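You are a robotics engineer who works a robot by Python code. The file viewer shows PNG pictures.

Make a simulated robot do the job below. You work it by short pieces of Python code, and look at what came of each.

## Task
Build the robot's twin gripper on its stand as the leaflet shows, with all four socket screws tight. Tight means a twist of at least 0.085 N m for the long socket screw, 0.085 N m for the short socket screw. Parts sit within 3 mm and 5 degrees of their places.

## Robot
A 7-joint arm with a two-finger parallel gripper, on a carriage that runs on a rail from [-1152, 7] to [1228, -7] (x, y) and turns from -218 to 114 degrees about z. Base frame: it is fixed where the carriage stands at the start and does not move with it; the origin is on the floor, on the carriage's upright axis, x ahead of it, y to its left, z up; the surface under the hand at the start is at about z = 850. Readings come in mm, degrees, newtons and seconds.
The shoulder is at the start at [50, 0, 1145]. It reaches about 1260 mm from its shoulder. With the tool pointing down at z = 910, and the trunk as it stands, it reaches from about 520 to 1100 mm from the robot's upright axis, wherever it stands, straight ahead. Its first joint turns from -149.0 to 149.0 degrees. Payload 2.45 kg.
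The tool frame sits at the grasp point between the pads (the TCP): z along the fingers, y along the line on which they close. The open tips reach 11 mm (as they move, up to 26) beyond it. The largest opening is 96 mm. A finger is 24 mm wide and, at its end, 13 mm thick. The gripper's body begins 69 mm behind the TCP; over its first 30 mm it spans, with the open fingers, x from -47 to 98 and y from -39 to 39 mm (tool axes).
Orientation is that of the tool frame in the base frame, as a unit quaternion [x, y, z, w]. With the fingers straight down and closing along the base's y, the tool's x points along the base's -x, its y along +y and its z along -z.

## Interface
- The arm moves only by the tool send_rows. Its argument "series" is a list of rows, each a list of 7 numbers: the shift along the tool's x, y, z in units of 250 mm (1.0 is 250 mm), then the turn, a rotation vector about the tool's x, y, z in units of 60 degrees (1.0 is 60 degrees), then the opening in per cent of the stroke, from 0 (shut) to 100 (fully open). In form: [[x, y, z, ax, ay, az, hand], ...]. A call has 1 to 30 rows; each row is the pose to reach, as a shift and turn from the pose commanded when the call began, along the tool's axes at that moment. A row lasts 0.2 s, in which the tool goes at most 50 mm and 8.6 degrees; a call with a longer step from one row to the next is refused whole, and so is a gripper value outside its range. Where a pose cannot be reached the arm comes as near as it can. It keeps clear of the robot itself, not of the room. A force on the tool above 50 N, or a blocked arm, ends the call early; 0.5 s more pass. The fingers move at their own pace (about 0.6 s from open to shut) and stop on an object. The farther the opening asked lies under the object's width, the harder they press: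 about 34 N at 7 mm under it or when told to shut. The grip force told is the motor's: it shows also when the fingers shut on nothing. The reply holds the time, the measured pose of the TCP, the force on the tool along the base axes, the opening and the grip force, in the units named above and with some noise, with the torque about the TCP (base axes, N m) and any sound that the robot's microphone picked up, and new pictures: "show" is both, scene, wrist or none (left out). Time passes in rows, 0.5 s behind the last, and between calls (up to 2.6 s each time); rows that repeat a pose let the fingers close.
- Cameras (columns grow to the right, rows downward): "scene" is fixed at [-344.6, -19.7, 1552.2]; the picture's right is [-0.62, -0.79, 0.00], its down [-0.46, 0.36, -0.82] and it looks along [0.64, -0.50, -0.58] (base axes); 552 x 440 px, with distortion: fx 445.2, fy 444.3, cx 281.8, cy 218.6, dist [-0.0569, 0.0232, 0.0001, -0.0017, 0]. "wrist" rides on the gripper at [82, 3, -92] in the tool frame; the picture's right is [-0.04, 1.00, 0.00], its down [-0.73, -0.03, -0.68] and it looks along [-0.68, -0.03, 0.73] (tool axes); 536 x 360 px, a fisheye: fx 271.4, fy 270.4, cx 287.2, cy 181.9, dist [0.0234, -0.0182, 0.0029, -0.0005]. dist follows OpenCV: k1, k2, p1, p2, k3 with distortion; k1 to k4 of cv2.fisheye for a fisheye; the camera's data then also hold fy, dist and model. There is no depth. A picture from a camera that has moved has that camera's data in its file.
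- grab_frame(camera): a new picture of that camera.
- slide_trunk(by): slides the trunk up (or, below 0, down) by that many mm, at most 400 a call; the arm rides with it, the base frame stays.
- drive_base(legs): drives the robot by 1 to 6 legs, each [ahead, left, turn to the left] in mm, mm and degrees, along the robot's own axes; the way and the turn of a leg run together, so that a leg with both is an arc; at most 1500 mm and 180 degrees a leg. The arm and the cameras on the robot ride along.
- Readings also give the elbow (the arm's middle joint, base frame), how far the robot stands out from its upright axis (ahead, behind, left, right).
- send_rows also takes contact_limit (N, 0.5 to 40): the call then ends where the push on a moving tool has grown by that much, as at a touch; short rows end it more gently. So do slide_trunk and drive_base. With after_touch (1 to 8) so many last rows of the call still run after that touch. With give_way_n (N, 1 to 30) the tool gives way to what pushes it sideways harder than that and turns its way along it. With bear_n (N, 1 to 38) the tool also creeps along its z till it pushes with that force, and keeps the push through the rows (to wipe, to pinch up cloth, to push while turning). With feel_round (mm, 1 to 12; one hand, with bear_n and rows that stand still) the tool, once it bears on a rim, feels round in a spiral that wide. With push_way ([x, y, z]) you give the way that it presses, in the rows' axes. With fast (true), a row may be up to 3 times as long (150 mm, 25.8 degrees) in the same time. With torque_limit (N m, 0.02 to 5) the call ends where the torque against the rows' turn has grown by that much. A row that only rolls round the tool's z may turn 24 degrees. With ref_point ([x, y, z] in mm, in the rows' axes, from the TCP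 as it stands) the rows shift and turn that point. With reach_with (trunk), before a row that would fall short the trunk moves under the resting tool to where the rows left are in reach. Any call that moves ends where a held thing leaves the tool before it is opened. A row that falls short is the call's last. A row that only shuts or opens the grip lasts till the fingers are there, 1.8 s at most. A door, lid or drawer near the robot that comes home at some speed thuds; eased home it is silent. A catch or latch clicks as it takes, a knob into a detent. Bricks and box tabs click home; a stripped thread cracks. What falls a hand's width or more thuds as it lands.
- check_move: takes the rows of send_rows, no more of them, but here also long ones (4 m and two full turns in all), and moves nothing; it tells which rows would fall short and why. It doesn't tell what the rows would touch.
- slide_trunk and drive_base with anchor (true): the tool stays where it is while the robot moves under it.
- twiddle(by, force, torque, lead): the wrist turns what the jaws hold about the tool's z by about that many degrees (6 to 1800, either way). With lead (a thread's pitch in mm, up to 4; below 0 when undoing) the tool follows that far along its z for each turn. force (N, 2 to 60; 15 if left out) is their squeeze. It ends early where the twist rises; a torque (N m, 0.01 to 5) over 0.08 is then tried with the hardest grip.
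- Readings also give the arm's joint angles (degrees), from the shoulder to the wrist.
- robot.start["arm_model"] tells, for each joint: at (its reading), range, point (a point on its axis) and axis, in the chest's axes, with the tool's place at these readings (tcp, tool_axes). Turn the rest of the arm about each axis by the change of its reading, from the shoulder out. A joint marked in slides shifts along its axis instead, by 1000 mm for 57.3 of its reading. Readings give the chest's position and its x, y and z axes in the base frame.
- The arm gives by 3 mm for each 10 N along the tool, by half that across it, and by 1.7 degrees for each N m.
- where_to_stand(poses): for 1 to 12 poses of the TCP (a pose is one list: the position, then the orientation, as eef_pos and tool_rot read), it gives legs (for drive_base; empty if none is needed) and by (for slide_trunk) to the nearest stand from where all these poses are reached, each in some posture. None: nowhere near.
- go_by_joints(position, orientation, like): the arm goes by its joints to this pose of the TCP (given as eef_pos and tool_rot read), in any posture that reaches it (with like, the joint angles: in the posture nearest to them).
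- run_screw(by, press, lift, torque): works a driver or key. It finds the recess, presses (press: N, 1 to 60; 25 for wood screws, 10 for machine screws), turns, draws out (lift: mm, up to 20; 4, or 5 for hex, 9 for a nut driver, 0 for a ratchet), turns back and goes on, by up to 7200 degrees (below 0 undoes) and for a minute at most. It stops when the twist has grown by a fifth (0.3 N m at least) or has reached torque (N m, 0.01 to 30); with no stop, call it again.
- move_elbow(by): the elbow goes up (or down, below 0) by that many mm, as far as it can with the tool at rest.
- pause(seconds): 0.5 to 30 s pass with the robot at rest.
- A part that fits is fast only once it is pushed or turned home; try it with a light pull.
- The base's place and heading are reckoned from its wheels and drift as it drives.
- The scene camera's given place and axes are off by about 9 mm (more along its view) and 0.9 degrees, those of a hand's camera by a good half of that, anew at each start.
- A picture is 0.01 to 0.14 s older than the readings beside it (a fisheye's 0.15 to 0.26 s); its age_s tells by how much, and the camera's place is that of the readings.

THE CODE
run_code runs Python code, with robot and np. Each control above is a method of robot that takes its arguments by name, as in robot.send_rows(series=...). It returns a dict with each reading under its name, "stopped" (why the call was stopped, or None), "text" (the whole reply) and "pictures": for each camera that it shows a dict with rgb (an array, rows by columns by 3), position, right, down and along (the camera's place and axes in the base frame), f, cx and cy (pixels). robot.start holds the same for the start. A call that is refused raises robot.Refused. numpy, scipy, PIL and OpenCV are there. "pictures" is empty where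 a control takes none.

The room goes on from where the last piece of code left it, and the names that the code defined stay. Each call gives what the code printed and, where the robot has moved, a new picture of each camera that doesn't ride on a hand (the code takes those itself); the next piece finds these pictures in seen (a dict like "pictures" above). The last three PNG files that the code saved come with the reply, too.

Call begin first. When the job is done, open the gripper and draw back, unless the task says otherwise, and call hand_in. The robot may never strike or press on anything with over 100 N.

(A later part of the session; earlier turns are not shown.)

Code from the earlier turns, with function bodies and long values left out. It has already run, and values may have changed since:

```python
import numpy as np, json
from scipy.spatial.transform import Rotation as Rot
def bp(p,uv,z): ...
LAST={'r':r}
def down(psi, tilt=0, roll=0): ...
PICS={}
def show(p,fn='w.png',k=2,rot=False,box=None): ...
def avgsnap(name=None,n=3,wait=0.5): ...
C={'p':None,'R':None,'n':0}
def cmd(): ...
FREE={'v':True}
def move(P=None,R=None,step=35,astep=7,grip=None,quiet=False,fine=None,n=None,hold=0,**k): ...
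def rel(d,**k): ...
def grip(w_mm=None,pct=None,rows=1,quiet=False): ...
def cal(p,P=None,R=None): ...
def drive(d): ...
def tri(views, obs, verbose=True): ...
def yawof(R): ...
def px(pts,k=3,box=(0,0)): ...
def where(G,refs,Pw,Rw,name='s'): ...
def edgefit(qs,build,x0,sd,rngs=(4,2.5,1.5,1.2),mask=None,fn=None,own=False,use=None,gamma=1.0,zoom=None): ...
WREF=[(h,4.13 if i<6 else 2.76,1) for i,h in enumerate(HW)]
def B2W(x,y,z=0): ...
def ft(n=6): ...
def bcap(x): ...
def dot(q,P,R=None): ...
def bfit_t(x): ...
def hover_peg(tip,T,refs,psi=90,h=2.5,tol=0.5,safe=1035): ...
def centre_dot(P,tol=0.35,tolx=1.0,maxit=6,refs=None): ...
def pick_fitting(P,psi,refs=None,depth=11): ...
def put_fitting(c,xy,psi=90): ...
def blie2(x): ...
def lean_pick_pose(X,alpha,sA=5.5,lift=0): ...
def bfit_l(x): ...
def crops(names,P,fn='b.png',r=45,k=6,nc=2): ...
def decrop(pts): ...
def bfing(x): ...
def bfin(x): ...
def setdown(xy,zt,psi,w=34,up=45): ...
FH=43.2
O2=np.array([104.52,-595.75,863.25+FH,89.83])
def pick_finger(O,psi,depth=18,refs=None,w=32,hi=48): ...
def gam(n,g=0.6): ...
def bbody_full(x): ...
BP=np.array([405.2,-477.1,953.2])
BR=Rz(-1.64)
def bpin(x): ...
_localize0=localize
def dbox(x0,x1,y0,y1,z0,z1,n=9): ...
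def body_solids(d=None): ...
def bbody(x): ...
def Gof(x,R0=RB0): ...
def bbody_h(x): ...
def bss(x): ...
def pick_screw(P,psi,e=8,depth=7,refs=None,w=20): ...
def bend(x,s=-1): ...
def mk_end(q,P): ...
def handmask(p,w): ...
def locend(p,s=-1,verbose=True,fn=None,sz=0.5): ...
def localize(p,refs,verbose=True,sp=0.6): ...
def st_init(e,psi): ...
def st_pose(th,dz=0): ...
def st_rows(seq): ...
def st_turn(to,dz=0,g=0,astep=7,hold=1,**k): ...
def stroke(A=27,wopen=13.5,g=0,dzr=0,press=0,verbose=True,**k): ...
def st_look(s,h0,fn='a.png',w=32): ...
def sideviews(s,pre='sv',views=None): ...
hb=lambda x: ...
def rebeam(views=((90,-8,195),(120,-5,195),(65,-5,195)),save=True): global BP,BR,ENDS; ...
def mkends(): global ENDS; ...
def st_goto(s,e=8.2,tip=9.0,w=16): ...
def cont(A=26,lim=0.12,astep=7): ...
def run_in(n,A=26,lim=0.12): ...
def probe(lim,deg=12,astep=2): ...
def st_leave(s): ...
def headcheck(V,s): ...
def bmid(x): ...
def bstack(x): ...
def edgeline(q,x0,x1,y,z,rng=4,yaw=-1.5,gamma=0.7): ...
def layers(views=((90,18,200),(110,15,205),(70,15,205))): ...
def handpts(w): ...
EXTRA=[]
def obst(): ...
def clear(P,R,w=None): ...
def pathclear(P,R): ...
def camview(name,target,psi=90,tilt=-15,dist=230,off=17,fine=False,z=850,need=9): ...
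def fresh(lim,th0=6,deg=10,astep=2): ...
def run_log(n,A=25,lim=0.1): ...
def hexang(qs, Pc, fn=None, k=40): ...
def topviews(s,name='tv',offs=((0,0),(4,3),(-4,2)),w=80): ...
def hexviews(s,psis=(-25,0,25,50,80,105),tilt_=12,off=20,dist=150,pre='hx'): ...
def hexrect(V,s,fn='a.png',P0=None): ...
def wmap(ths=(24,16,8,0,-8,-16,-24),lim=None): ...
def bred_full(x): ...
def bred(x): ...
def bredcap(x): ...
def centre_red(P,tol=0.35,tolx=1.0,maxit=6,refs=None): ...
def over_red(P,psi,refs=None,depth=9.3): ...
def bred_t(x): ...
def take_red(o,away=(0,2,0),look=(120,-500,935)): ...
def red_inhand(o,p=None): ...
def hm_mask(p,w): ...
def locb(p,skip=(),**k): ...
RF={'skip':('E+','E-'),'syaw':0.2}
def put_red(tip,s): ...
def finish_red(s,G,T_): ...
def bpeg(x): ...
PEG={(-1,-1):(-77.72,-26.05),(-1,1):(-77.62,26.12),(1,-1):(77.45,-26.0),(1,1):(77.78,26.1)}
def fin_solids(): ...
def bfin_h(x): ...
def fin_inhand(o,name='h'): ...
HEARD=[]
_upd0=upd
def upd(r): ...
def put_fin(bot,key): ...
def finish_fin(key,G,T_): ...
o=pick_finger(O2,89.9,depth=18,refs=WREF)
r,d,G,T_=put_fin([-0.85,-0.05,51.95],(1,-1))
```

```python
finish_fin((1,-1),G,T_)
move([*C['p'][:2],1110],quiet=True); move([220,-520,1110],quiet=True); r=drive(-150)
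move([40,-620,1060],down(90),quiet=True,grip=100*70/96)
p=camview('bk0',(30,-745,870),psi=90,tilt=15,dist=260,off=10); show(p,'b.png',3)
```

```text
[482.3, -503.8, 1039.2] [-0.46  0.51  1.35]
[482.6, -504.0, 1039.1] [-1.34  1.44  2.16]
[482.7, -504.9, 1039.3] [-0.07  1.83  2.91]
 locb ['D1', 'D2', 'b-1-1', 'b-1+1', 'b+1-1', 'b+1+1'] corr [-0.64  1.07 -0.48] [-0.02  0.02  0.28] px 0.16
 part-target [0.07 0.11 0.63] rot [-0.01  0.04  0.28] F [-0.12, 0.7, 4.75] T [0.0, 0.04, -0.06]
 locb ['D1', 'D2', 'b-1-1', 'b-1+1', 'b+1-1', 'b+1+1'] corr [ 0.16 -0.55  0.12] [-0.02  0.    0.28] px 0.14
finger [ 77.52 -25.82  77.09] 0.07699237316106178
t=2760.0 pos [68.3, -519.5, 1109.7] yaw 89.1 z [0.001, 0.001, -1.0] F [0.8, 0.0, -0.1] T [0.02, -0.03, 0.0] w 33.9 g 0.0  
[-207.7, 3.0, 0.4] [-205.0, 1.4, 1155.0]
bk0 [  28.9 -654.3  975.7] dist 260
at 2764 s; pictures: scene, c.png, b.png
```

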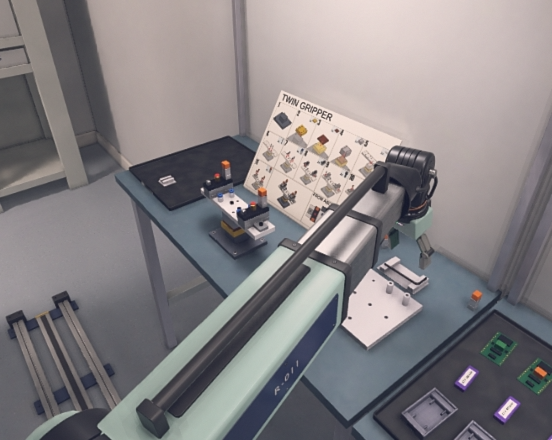

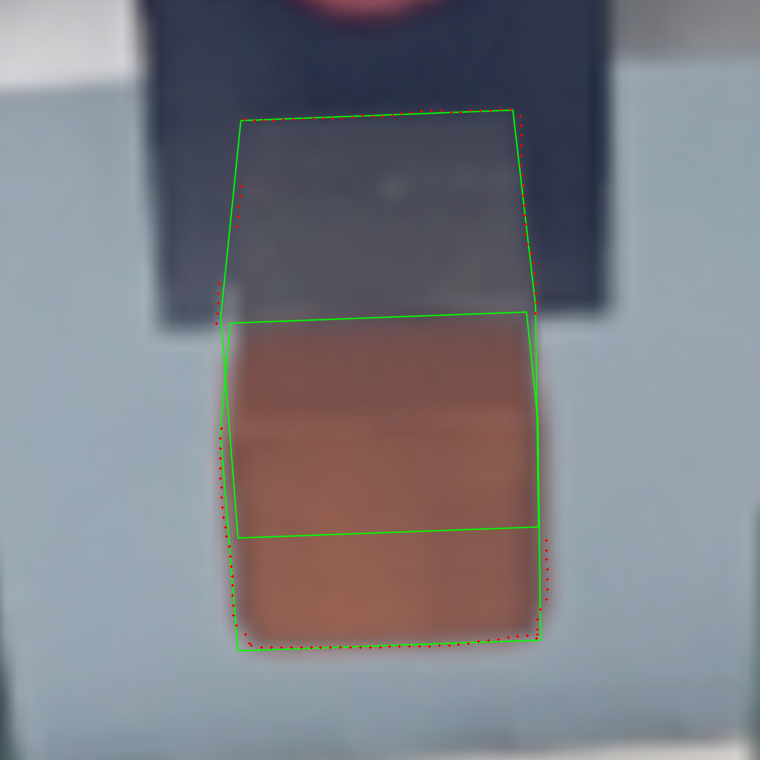

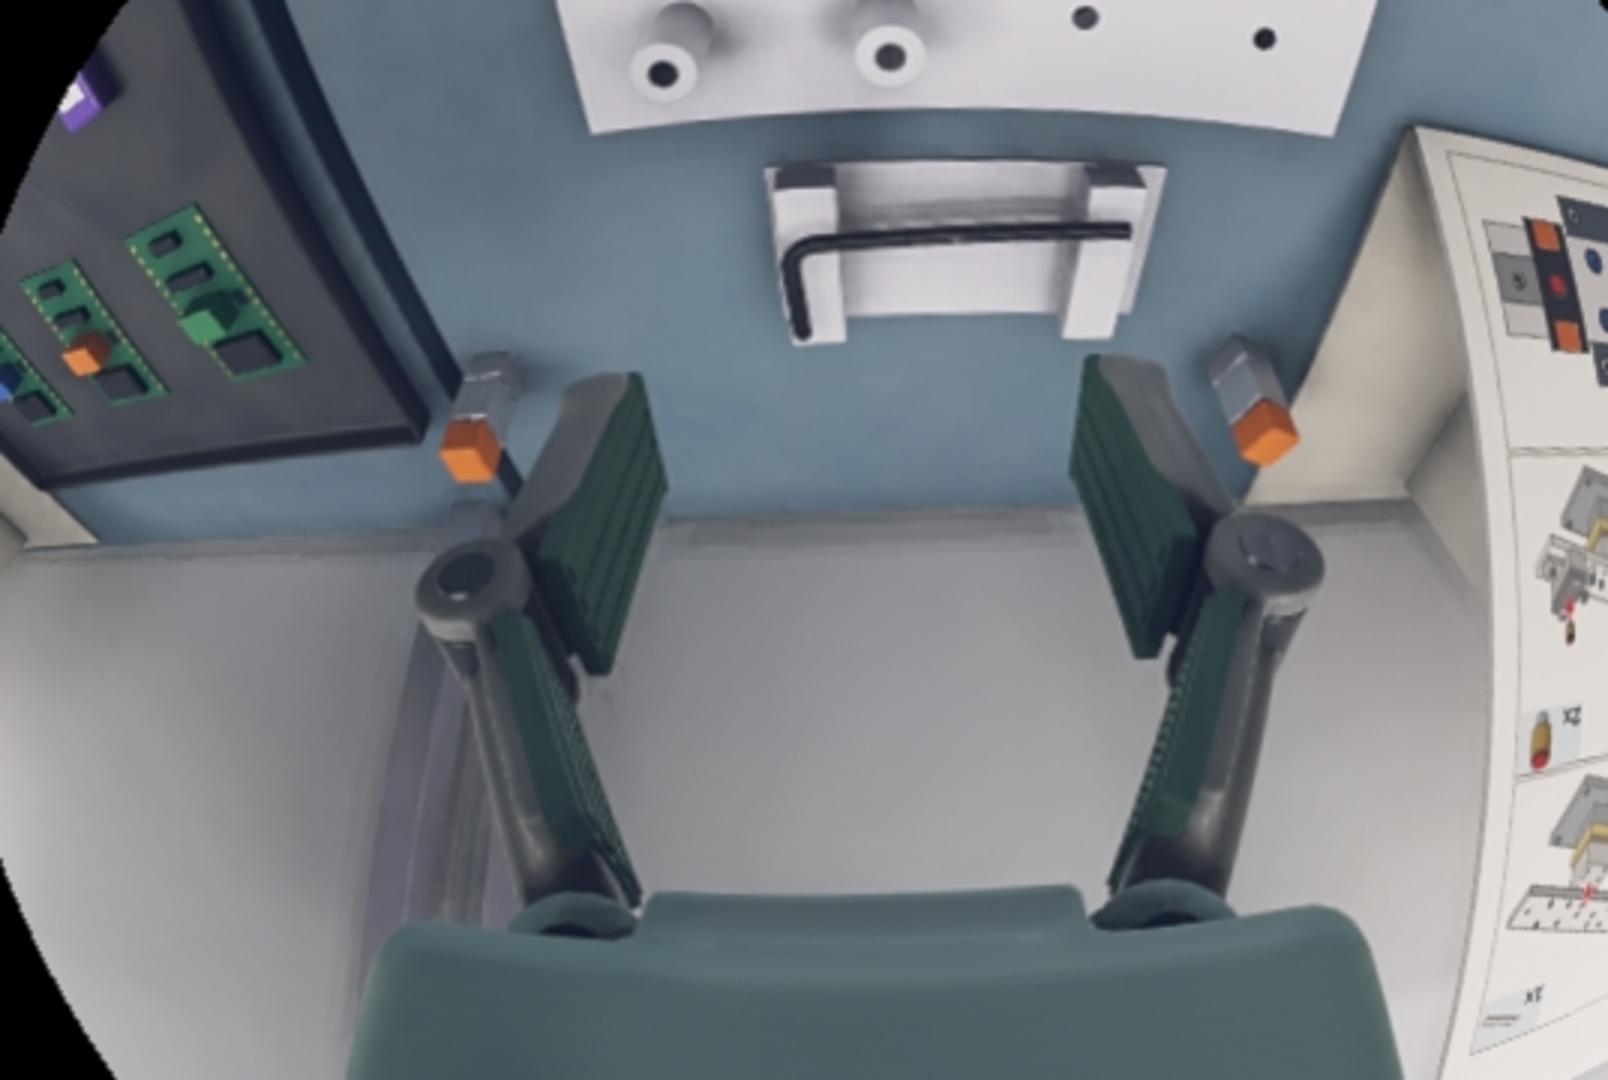

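```python
q=_localize0(p,WREF)
print('or4',bp(q,px([(470,462)],3),893.2),'or3',bp(q,px([(1268,443)],3),893.2))
print('leaflet corner',bp(q,px([(1412,126)],3),851),'base edge',bp(q,px([(1330,325),(1245,500)],3),851),'bench back',bp(q,px([(860,510),(470,503),(445,520),(500,515)],3),850))
V=[camview('or%d'%i,(-100,-742.5,875),psi=ps,tilt=ti,dist=di,off=12) for i,(ps,ti,di) in enumerate([(90,12,180),(130,12,180),(50,12,180)])]
crops(['or0','or1','or2'],(-100,-742.5,872))
```

```text
loc n=1 corr [-0.19  0.33 -0.22] px 0.02
or4 [[ -96.51 -738.73  893.2 ]] or3 [[ 154.9  -744.63  893.2 ]]
leaflet corner [[ 188.42 -649.09  851.  ]] base edge [[ 190.3  -731.03  851.  ]
 [ 193.56 -837.51  851.  ]] bench back [[  22.84 -837.49  850.  ]
 [-146.64 -818.76  850.  ]
 [-165.76 -830.54  850.  ]
 [-136.04 -829.05  850.  ]]
or0 [-104.2 -719.6  931.7] dist 180
or1 [-117.1 -725.4  934.7] dist 180
or2 [ -86.6 -722.9  934.4] dist 180
at 2772 s; pictures: scene, b.png
```

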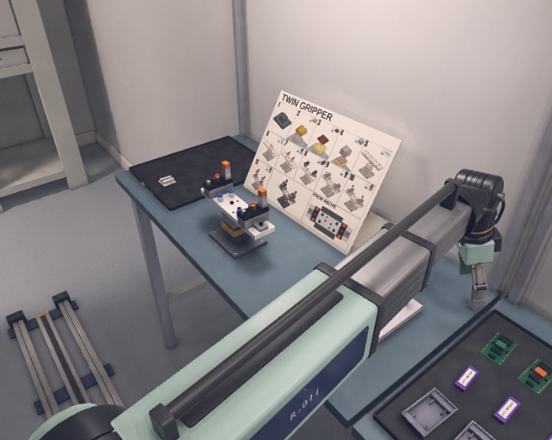

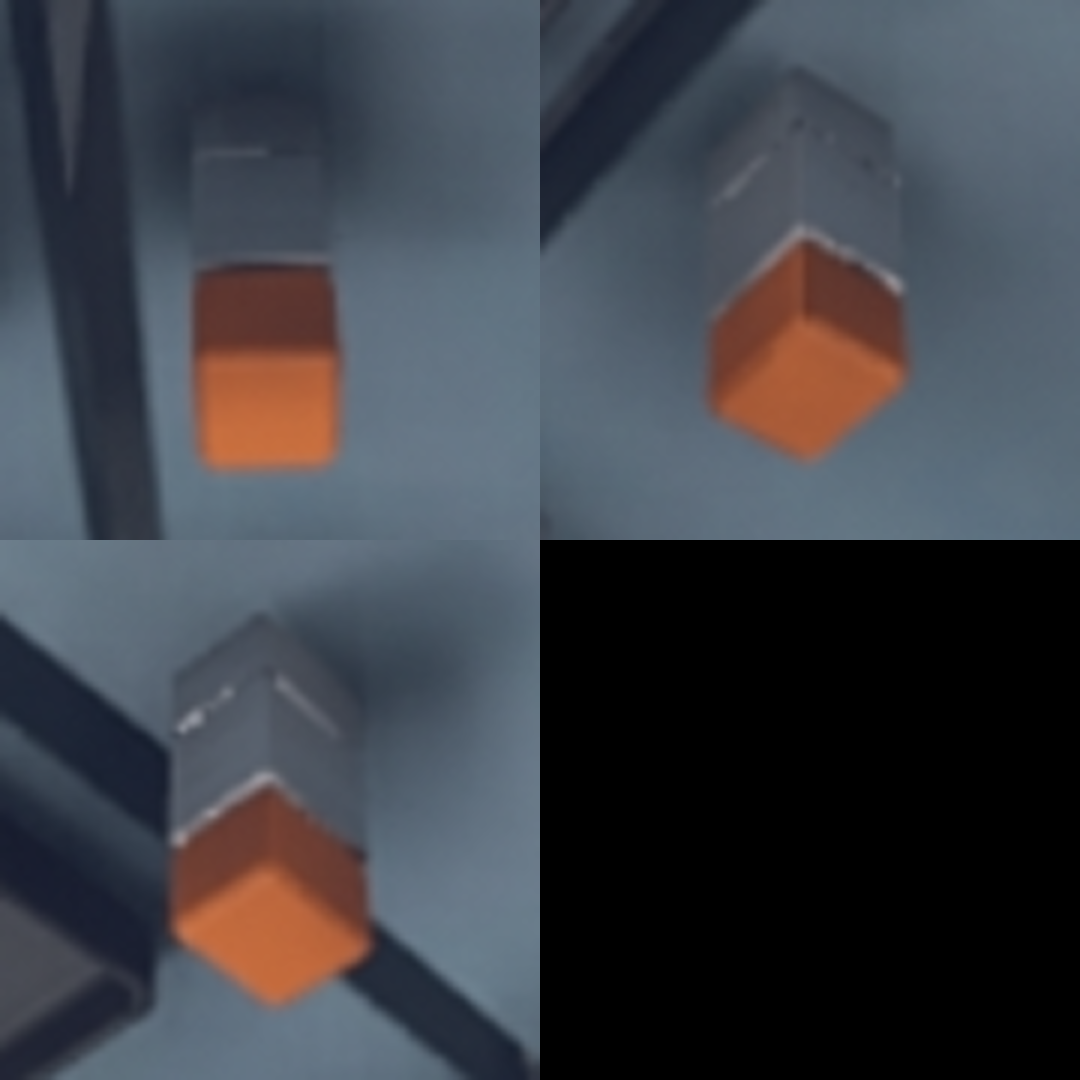

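```python
qs=[cal(p) for p in V]
O4=edgefit(qs,bfin,[-100,-742,850+FH,0],[3,3,1,8],rngs=(6,3,2,1.2),fn='c.png'); print(O4); O4[2]=850+FH
move([-95,-715,960],down(40),quiet=True,grip=100*32/96); move([-97,-725,955],down(O4[3]),quiet=True)
o=pick_finger(O4,O4[3],depth=18)
move([-95,-720,975],step=12,quiet=True); move([60,-590,985],down(90),quiet=True); move([60,-560,936],step=10,quiet=True)
xf=fin_inhand(o)
```

```text
[-100.76 -742.52  891.52    0.16]
 part [ -99.91 -742.13  893.2    -2.28] in tool [-0.62 -0.53 31.79]
 part [ -99.52 -742.58  893.2    -2.44] in tool [-0.3  -0.9   8.62]
 part [ -99.51 -742.62  893.2    -2.49] in tool [-0.29 -0.86  8.62]
 part [ -99.63 -742.46  893.2     0.33] in tool [-0.17  0.76  8.75]
 part [ -99.67 -742.42  893.2     0.35] in tool [-0.21  0.71  8.75]
 part [ -99.37 -741.75  893.2    -2.27] in tool [-0.2  -0.87  8.5 ]
 part [ -99.19 -742.05  893.2    -0.83] in tool [-1.05 -0.05  8.58]
t=2786.9 pos [-98.5, -741.7, 902.3] yaw 0.2 z [-0.002, 0.006, -1.0] F [-0.36, 0.14, 0.16] T [0.03, 0.0, -0.02] w 17.4 g 34.2  
t=2788.5 pos [-100.3, -742.7, 913.2] yaw 0.2 z [-0.002, 0.006, -1.0] F [0.2, -0.3, 0.0] T [-0.02, 0.03, -0.01] w 17.4 g 33.5  
in hand [-1.01 -0.03 51.85  0.18 -0.65 -0.18]
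at 2795 s; pictures: scene, c.png, b.png, a.png
```

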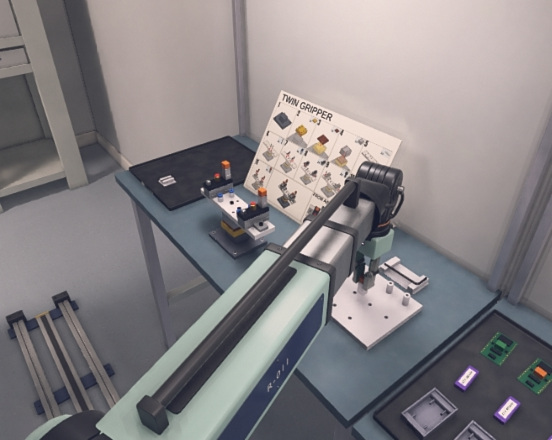

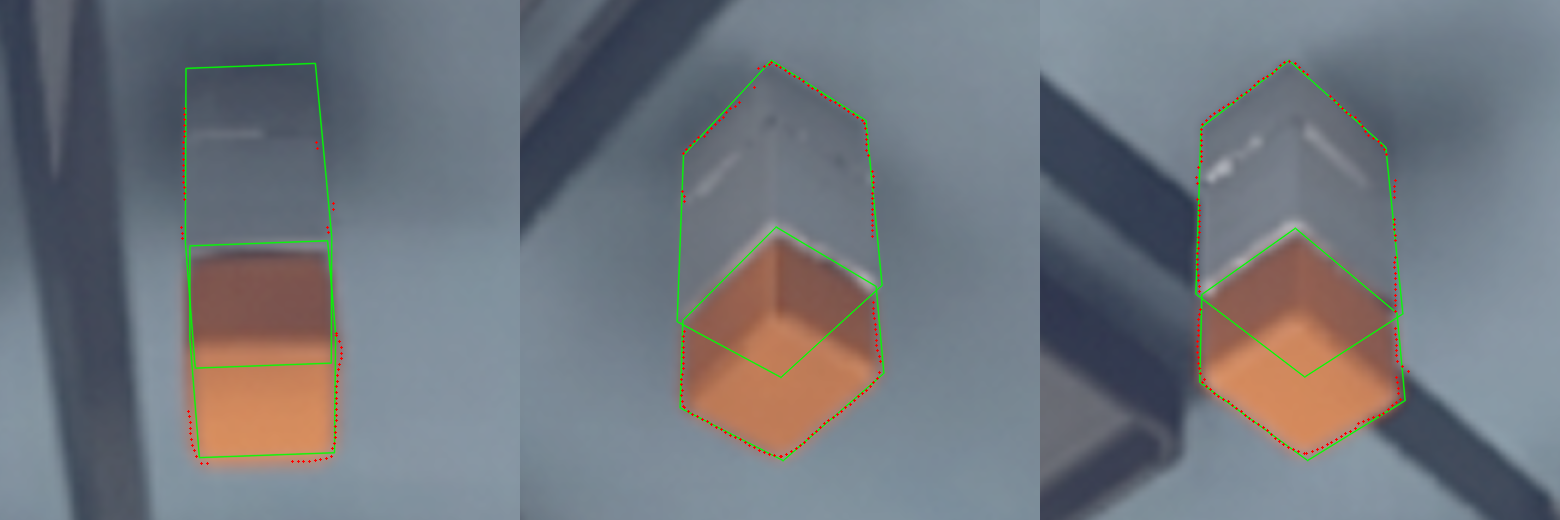

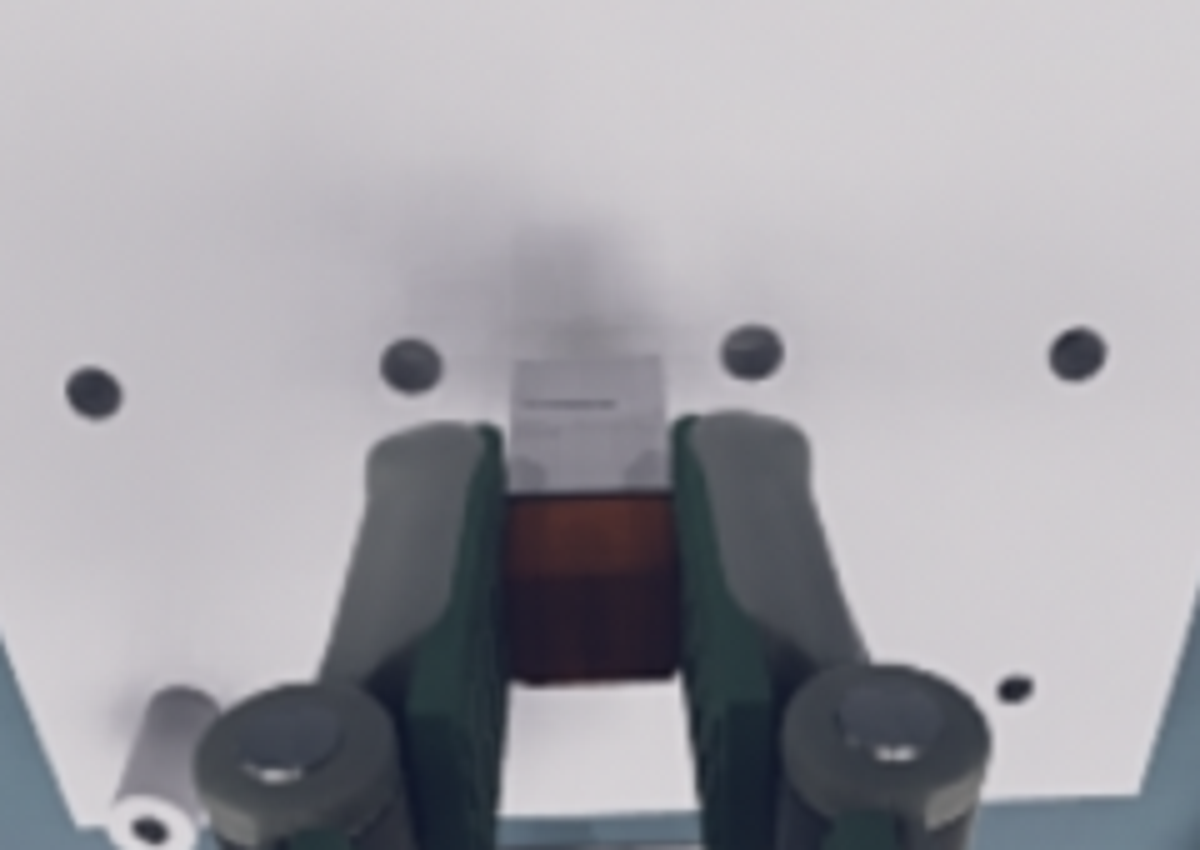

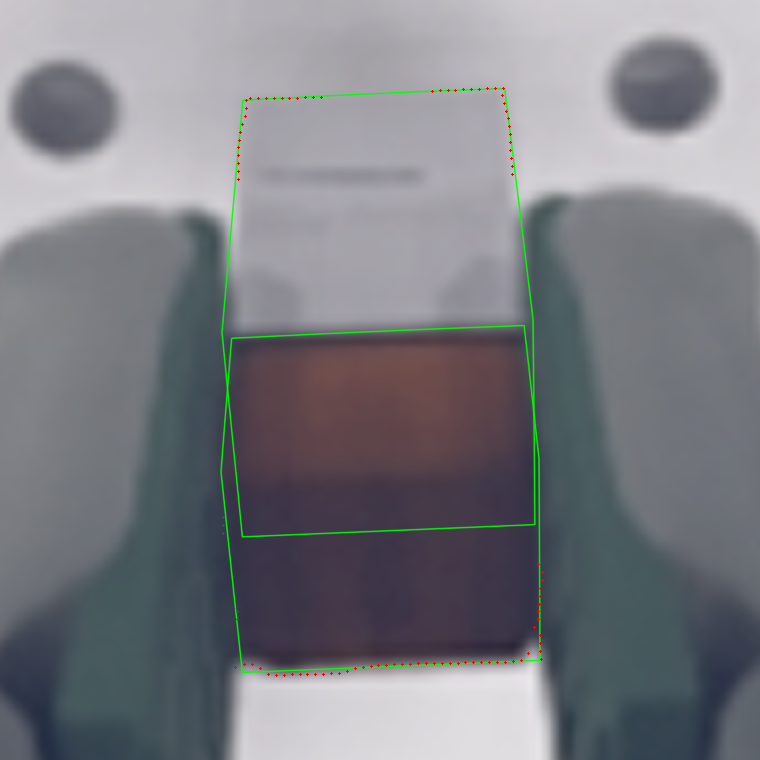

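```python
move([*C['p'][:2],1110],quiet=True); move([250,-470,1110],quiet=True); r=drive(30)
rebeam_ok=True
r,d,G,T_=put_fin([-1.05,-0.05,51.85],(-1,1))
```

```text
t=2800.1 pos [279.6, -470.5, 1109.2] yaw 89.7 z [-0.001, -0.001, -1.0] F [-1.1, 0.9, -0.7] T [0.0, -0.01, 0.0] w 17.4 g 33.9  
[-174.4, 0.3, 0.4] [-175.4, 1.0, 1154.4]
t=2805.1 pos [327.8, -448.2, 1052.1] yaw 89.1 z [0.0, 0.003, -1.0] F [0.0, -0.2, -0.5] T [0.0, -0.02, -0.01] w 17.4 g 34.0  
 err [ 0.22 -0.56  0.65] [-0.02 -0.05 -0.23] n 4
 err [-0.39 -0.04 -0.44] [-0.04 -0.08 -0.23] n 5
>> 2811.2 ['heard: snap']
!! ['heard: snap']
t=2811.2 pos [327.8, -448.9, 1039.7] yaw 89.0 z [-0.0, -0.003, -1.0] F [0.9, 0.4, 0.2] T [-0.1, -0.06, 0.0] w 17.4 g 33.9 STOP:stopped in row 19: touch ['heard: snap']
 locb ['D1', 'D2', 'b-1+1', 'b+1-1', 'b+1+1'] corr [0.06 0.76 0.16] [-0.05  0.    0.36] px 0.10
 part-target [-0.01  0.41  1.25] rot [-0.18  0.04  0.3 ] F [-0.01, 0.2, -0.23] T [-0.08, -0.01, 0.01]
at 2812 s; pictures: scene, a.png
```

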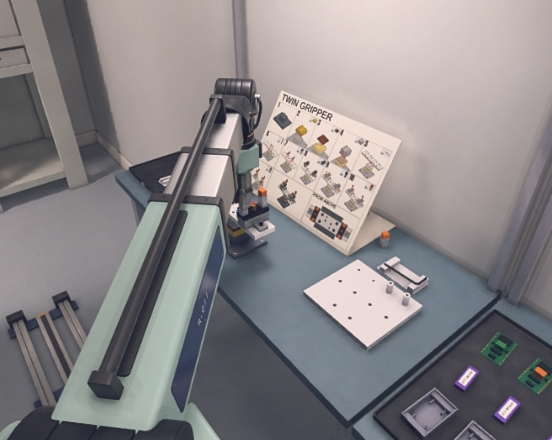

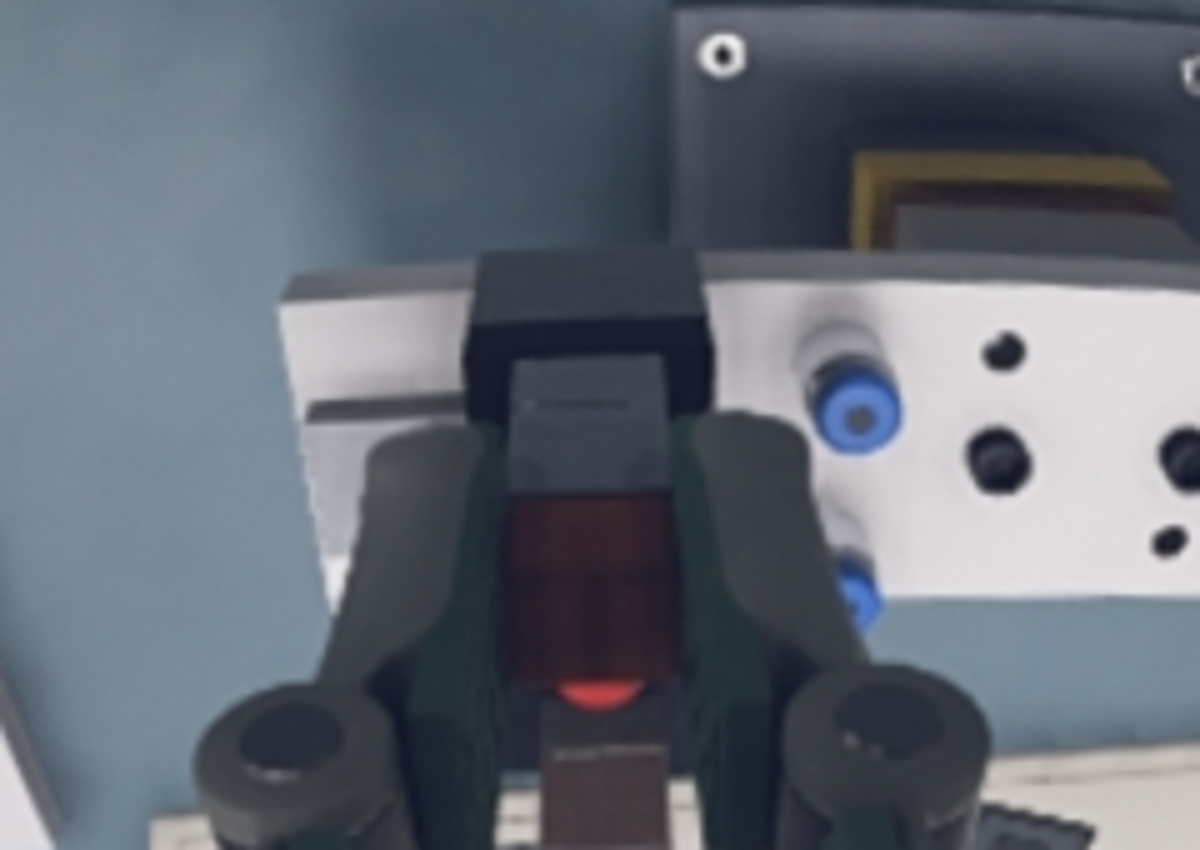

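```python
finish_fin((-1,1),G,T_)
move([*C['p'][:2],1115],quiet=True); move([80,-560,1115],quiet=True); r=drive(-100)
def armpts(w):
    a=np.linspace(0,2*np.pi,16,endpoint=False)
    return np.vstack([handpts(w)]+[np.c_[52*np.cos(a),52*np.sin(a),np.full(16,z)] for z in np.arange(-100,-280,-20)]+[[[x_,y_,z_] for x_ in(60,105) for y_ in(-25,25) for z_ in(-75,-125)]])
def leafclear(P,R,w=34):
    W=np.array(P)+R.apply(armpts(w)); n=np.array([0,np.cos(np.radians(29)),np.sin(np.radians(29))])
    d=np.c_[187-W[:,0],(W-[0,-647,850])@n,W[:,2]-1120]; dl=np.where((d>0).any(1),np.linalg.norm(np.maximum(d,0),axis=1),d.max(1))
    return round(dl.min(),1),round((W[:,1]+835).min(),1),round((W[:,2]-850).min(),1)
def vpose(T,psi,tilt_,dist,off):
    R=down(psi,tilt_); a=np.radians(43-off); d=R.apply([-np.sin(a),0,np.cos(a)]); return np.array(T)-d*dist-R.apply([82,3,-92]),R
for v in [(180,25,200,12),(140,28,200,12),(205,25,210,12),(120,35,220,10)]:
    P,R=vpose((155,-745,875),*v); print(v,P,leafclear(P,R,60))
```

```text
[327.8, -448.9, 1039.7] [-0.14  0.07  0.2 ]
[327.8, -448.9, 1039.7] [-0.11 -0.04  0.11]
[327.8, -448.9, 1039.7] [-0.01  0.03 -0.26]
 locb ['D1', 'D2', 'b-1+1', 'b+1-1', 'b+1+1'] corr [0.02 0.77 0.2 ] [-0.05  0.    0.36] px 0.10
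 part-target [-0.05  0.45  1.27] rot [-0.16  0.04  0.29] F [0.37, -0.09, 2.61] T [-0.09, -0.05, 0.0]
 locb ['D1', 'D2', 'b-1+1', 'b+1-1', 'b+1+1'] corr [-0.17 -0.64  0.13] [-0.03 -0.    0.25] px 0.10
finger [-77.46  26.36  77.12] 0.7741421477190755
t=2826.4 pos [-18.7, -558.1, 1113.8] yaw 89.2 z [-0.001, -0.001, -1.0] F [0.0, 0.2, -0.1] T [0.0, 0.03, -0.02] w 33.7 g 0.0  
[-273.7, -1.6, 0.5] [-273.3, 1.3, 1154.6]
(180, 25, 200, 12) [ 102.39 -748.    938.11] (np.float64(64.0), np.float64(35.0), np.float64(62.1))
(140, 28, 200, 12) [ 110.3  -711.4   935.27] (np.float64(32.0), np.float64(76.1), np.float64(59.2))
(205, 25, 210, 12) [ 101.07 -773.46  943.7 ] (np.float64(48.6), np.float64(-36.1), np.float64(67.7))
(120, 35, 220, 10) [ 110.38 -673.72  929.08] (np.float64(29.1), np.float64(119.3), np.float64(53.3))
at 2826 s; pictures: scene, c.png
```

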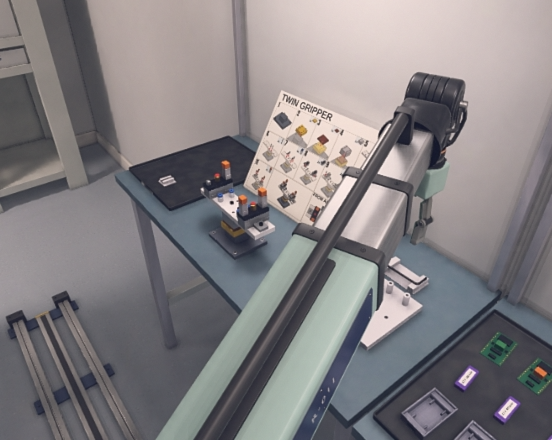

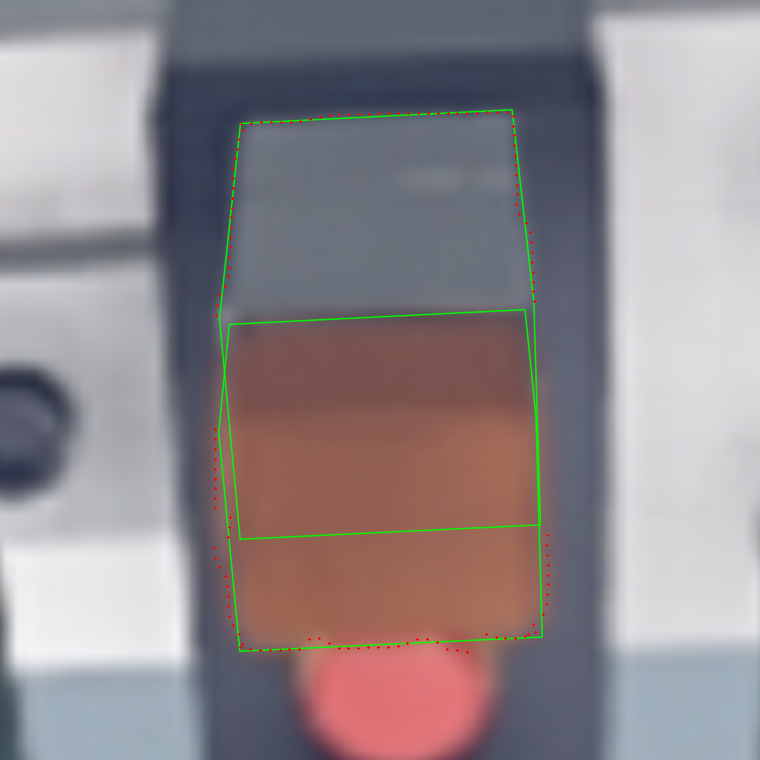

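```python
def lmove(P,R,need=12,**k):
    p0,R0=cmd(); rv=(R0.inv()*R).as_rotvec(); c=np.array([leafclear(p0+(np.array(P)-p0)*t,R0*Rot.from_rotvec(rv*t),LAST['r']['grip_width']) for t in np.linspace(0.1,1,10)]).min(0)
    assert c[0]>need and c[1]>need,c
    return move(P,R,**k)
grip(60,quiet=True)
lmove([60,-640,1010],down(130,30),quiet=True)
V=[]
for i,v in enumerate([(120,35,220,10),(140,28,200,12),(180,25,200,12)]):
    P,R=vpose((155,-745,875),*v); lmove(P,R,quiet=True,step=20); V.append(avgsnap('or%d'%i))
crops(['or0','or1','or2'],(155,-745,872)); show(PICS['or1'],'a.png',3)
```

```text
at 2836 s; pictures: scene, b.png, a.png
```

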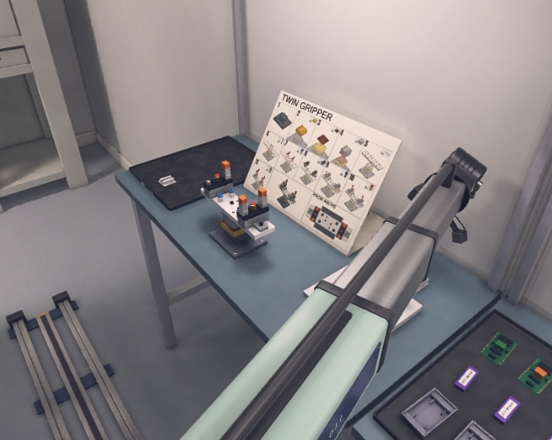

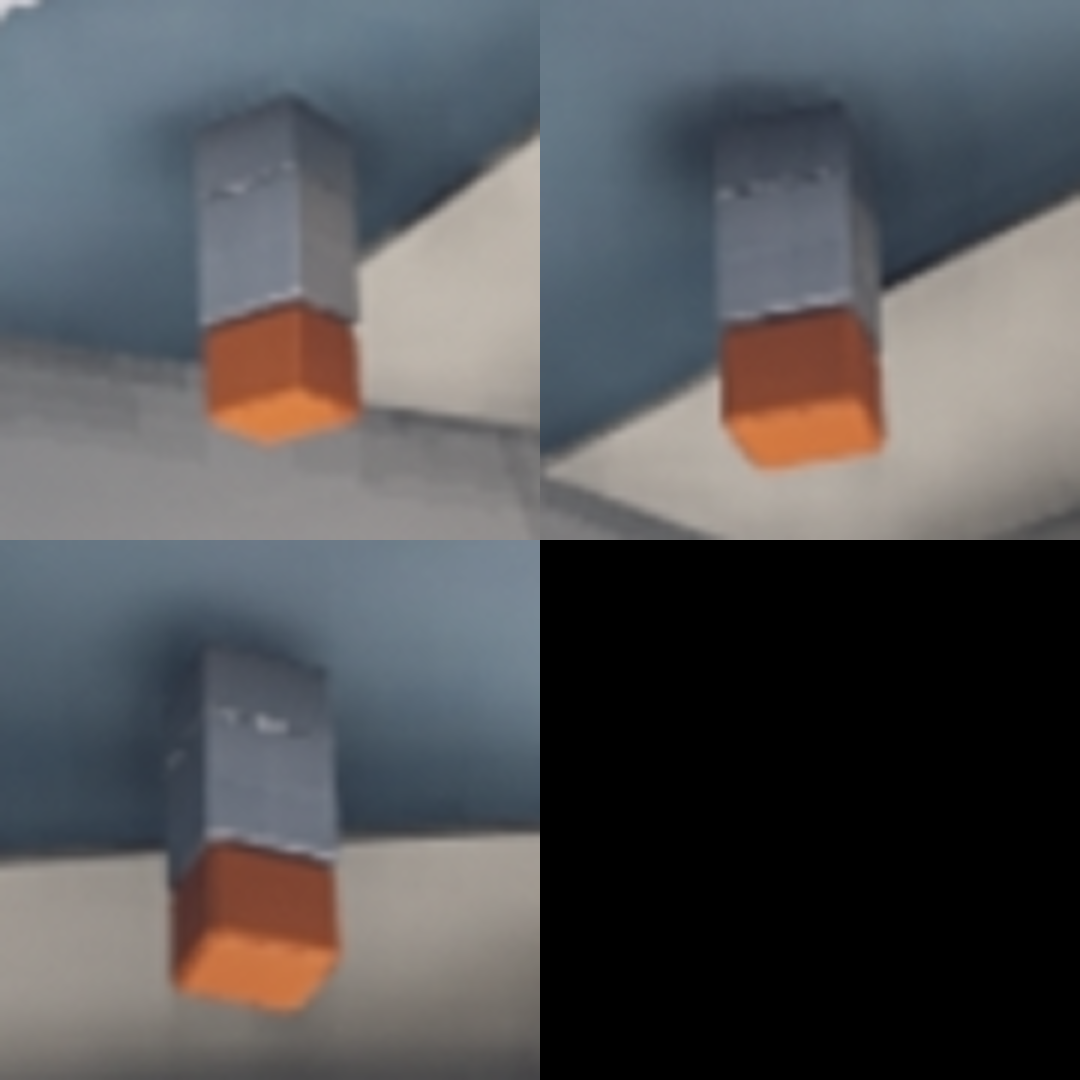

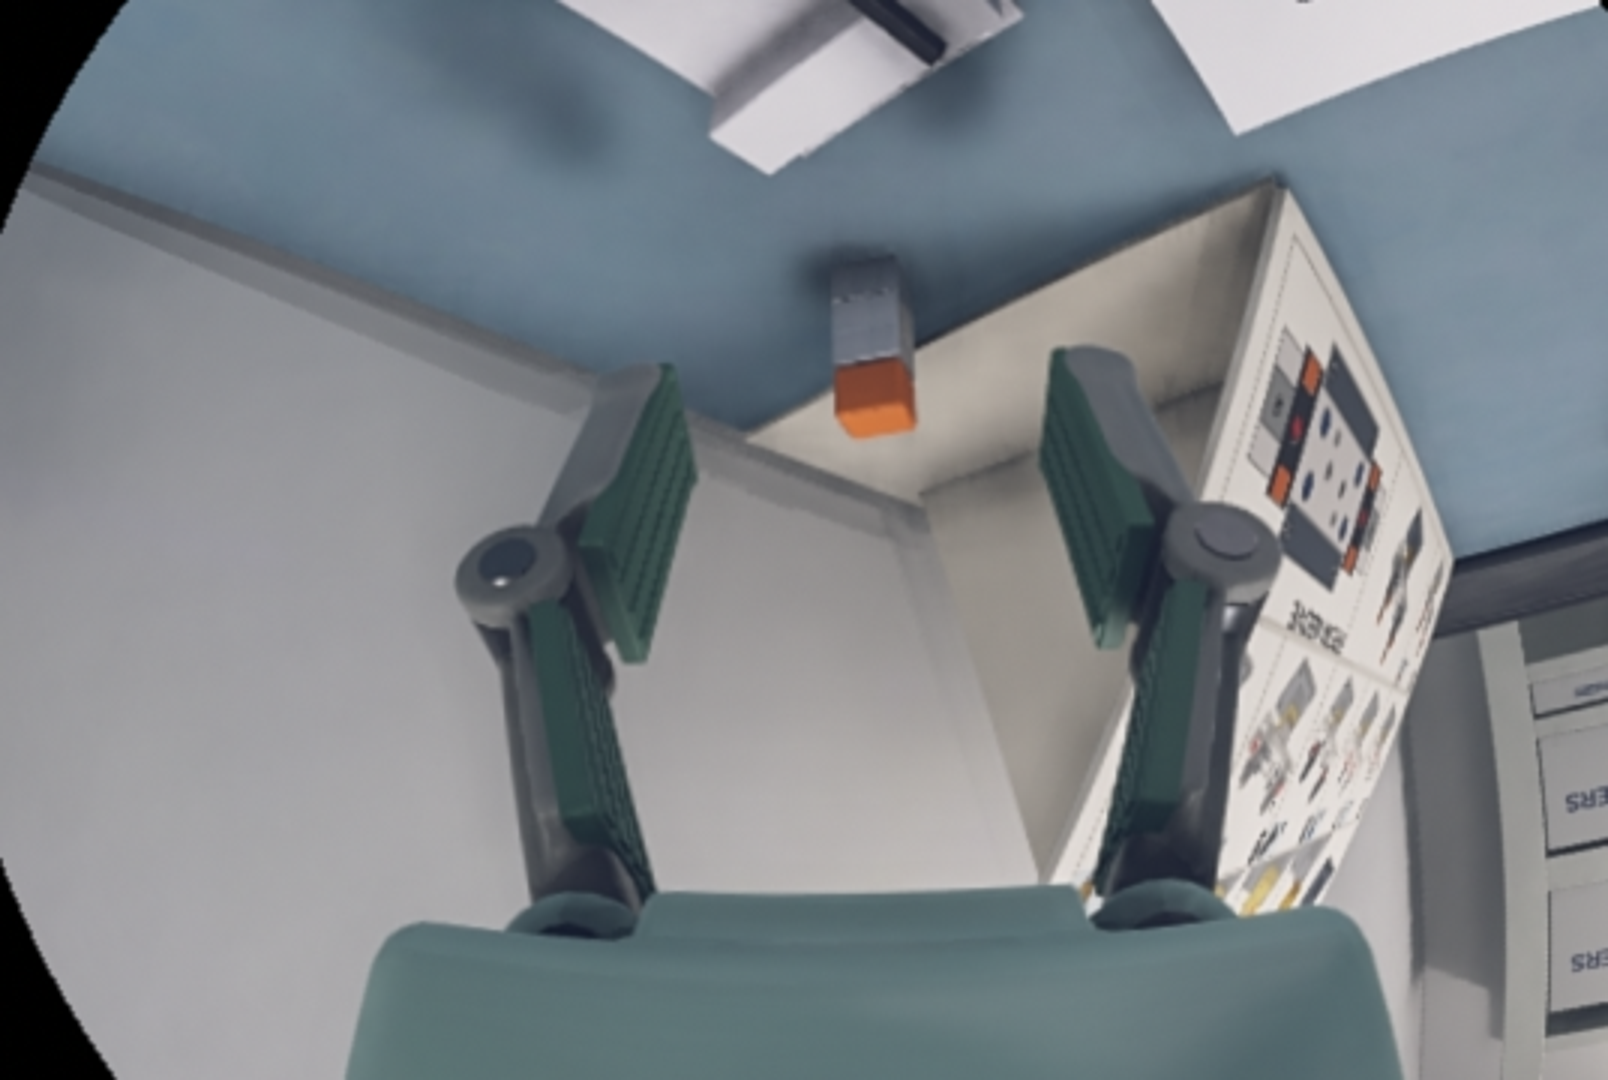

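```python
qs=[cal(p) for p in V]
O3=edgefit(qs,bfin,[155,-745,850+FH,157],[3,3,1,8],rngs=(6,3,2,1.2),fn='c.png'); print(O3); O3[2]=850+FH
t=tri([PICS['bk0'],V[1]],{'key':{0:px([(1131,231)],3)[0],1:px([(938,55)],3)[0]},'blk':{0:px([(1115,337)],3)[0],1:px([(770,175)],3)[0]},'leaf':{0:px([(1412,126)],3)[0],1:px([(1283,185)],3)[0]},'back':{0:px([(1245,500)],3)[0],1:px([(745,437)],3)[0]}})
for ti in (25,30,35,40):
    R=down(O3[3],ti); P=np.array([O3[0],O3[1],880])-R.apply([0,0,15]); W=P+R.apply(armpts(34)); m=(W[:,0]<120)
    print(ti,P,leafclear(P,R,34),'lowest over key',W[m,2].min().round(1))
```

```text
[ 157.31 -748.47  892.19  153.58]
key [ 101.43 -684.89  867.63] max px err 0.01
blk [ 106.98 -731.04  860.74] max px err 0.26
leaf [ 186.96 -648.65  852.85] max px err 0.04
back [ 196.31 -843.42  848.21] max px err 0.46
25 [ 151.63 -745.65  893.59] (np.float64(1.8), np.float64(47.6), np.float64(14.5)) lowest over key 898.1
30 [ 150.59 -745.13  892.99] (np.float64(1.5), np.float64(51.3), np.float64(14.1)) lowest over key 896.0
35 [ 149.6  -744.64  892.29] (np.float64(1.2), np.float64(51.5), np.float64(13.7)) lowest over key 892.6
40 [ 148.67 -744.18  891.49] (np.float64(1.1), np.float64(51.4), np.float64(13.5)) lowest over key 881.4
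at 2836 s; pictures: c.png
```

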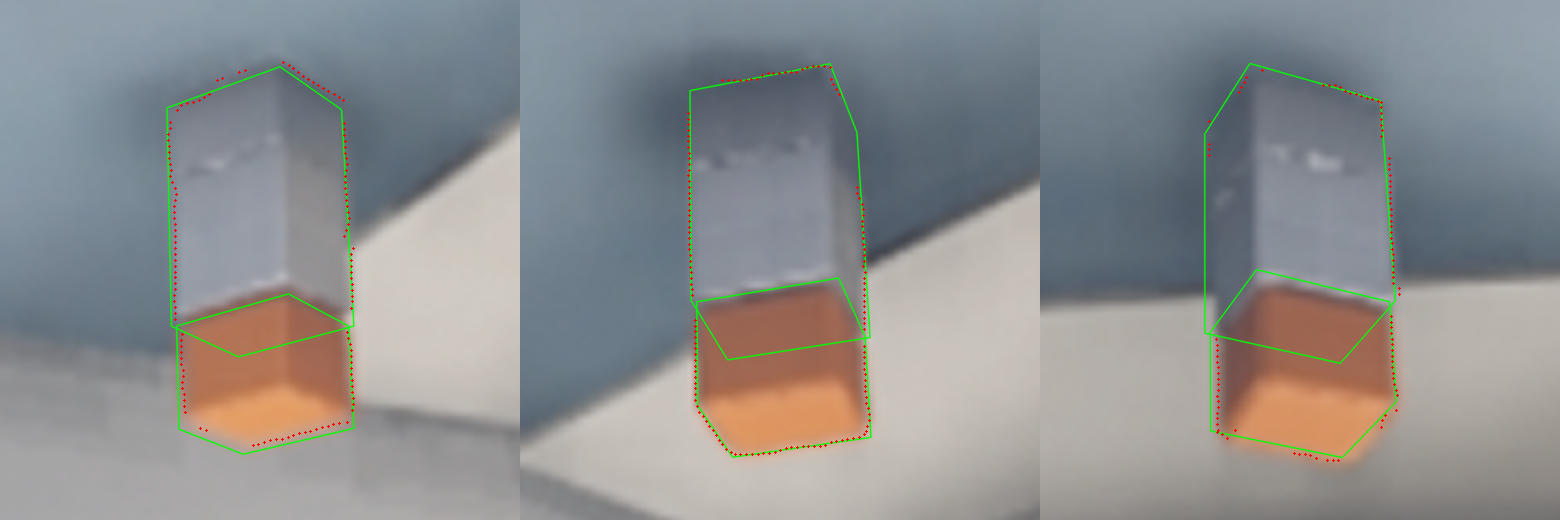

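```python
def leafclear(P,R,w=34):
    W=np.array(P)+R.apply(armpts(w)); n=np.array([0,np.cos(np.radians(29)),np.sin(np.radians(29))])
    dx=np.maximum(187+(-649-W[:,1])*0.04-W[:,0],0); s=(W-[0,-649,852])@n
    front=np.sqrt(dx**2+np.maximum(np.abs(s)-5,0)**2+np.maximum(W[:,2]-1120,0)**2)
    base=np.sqrt(dx**2+np.maximum(W[:,2]-855,0)**2+np.maximum(W[:,1]+647,0)**2)
    return round(min(front.min(),base.min()),1),round((W[:,1]+835).min(),1),round((W[:,2]-850).min(),1)
TI=33; R3=down(O3[3],TI); GP_=np.array([O3[0],O3[1],880.])
for back in (0,15,30,45): print(back,leafclear(GP_-R3.apply([0,0,15+back]),R3,32))
grip(32,quiet=True)
lmove(GP_-R3.apply([0,0,15+55]),R3,quiet=True,step=12); lmove(GP_-R3.apply([0,0,15+35]),R3,step=3,contact_limit=3)
def centre_lean(x0,back,tol=0.5,maxit=5):
    FREE['v']=False; x=np.array(x0,float)
    for it in range(maxit):
        p=avgsnap('g',n=2); q=cal(p); x=edgefit([q],bfin,[x[0],x[1],850+FH,x[3]],[2,2,0.3,2],rngs=(4,2,1.2),fn='a.png',gamma=0.8)
        o=q['Rt'].inv().apply([x[0],x[1],880]-q['P']); print(' part',x,'grip point in tool',o); d=o-[0,0,15+back]
        if abs(d[1])<tol+0.05*it and abs(d[0])<1.5 or it==maxit-1: break
        rel(q['Rt'].apply(d*[abs(d[0])>1,0.85,0]),step=1.5,quiet=True,contact_limit=3)
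    return x,o
x3,o=centre_lean(O3,35,tol=0.8); show(PICS['g'],'b.png',3)
```

```text
0 (np.float64(20.1), np.float64(52.4), np.float64(13.8))
15 (np.float64(28.5), np.float64(56.0), np.float64(26.3))
30 (np.float64(32.4), np.float64(59.7), np.float64(38.9))
45 (np.float64(36.2), np.float64(63.3), np.float64(51.5))
t=2839.8 pos [131.9, -736.0, 920.8] yaw 153.4 z [0.483, -0.242, -0.841] F [-0.5, 0.3, -0.3] T [0.0, 0.01, 0.04] w 31.9 g 0.1  
 part [ 158.93 -749.16  891.25  156.25] grip point in tool [-2.53  0.86 49.73]
 part [ 159.64 -749.81  891.47  154.57] grip point in tool [-1.55 -0.81 51.23]
 part [ 159.81 -750.5   891.4   156.27] grip point in tool [ 0.8  -0.33 50.58]
at 2843 s; pictures: scene, a.png, b.png
```

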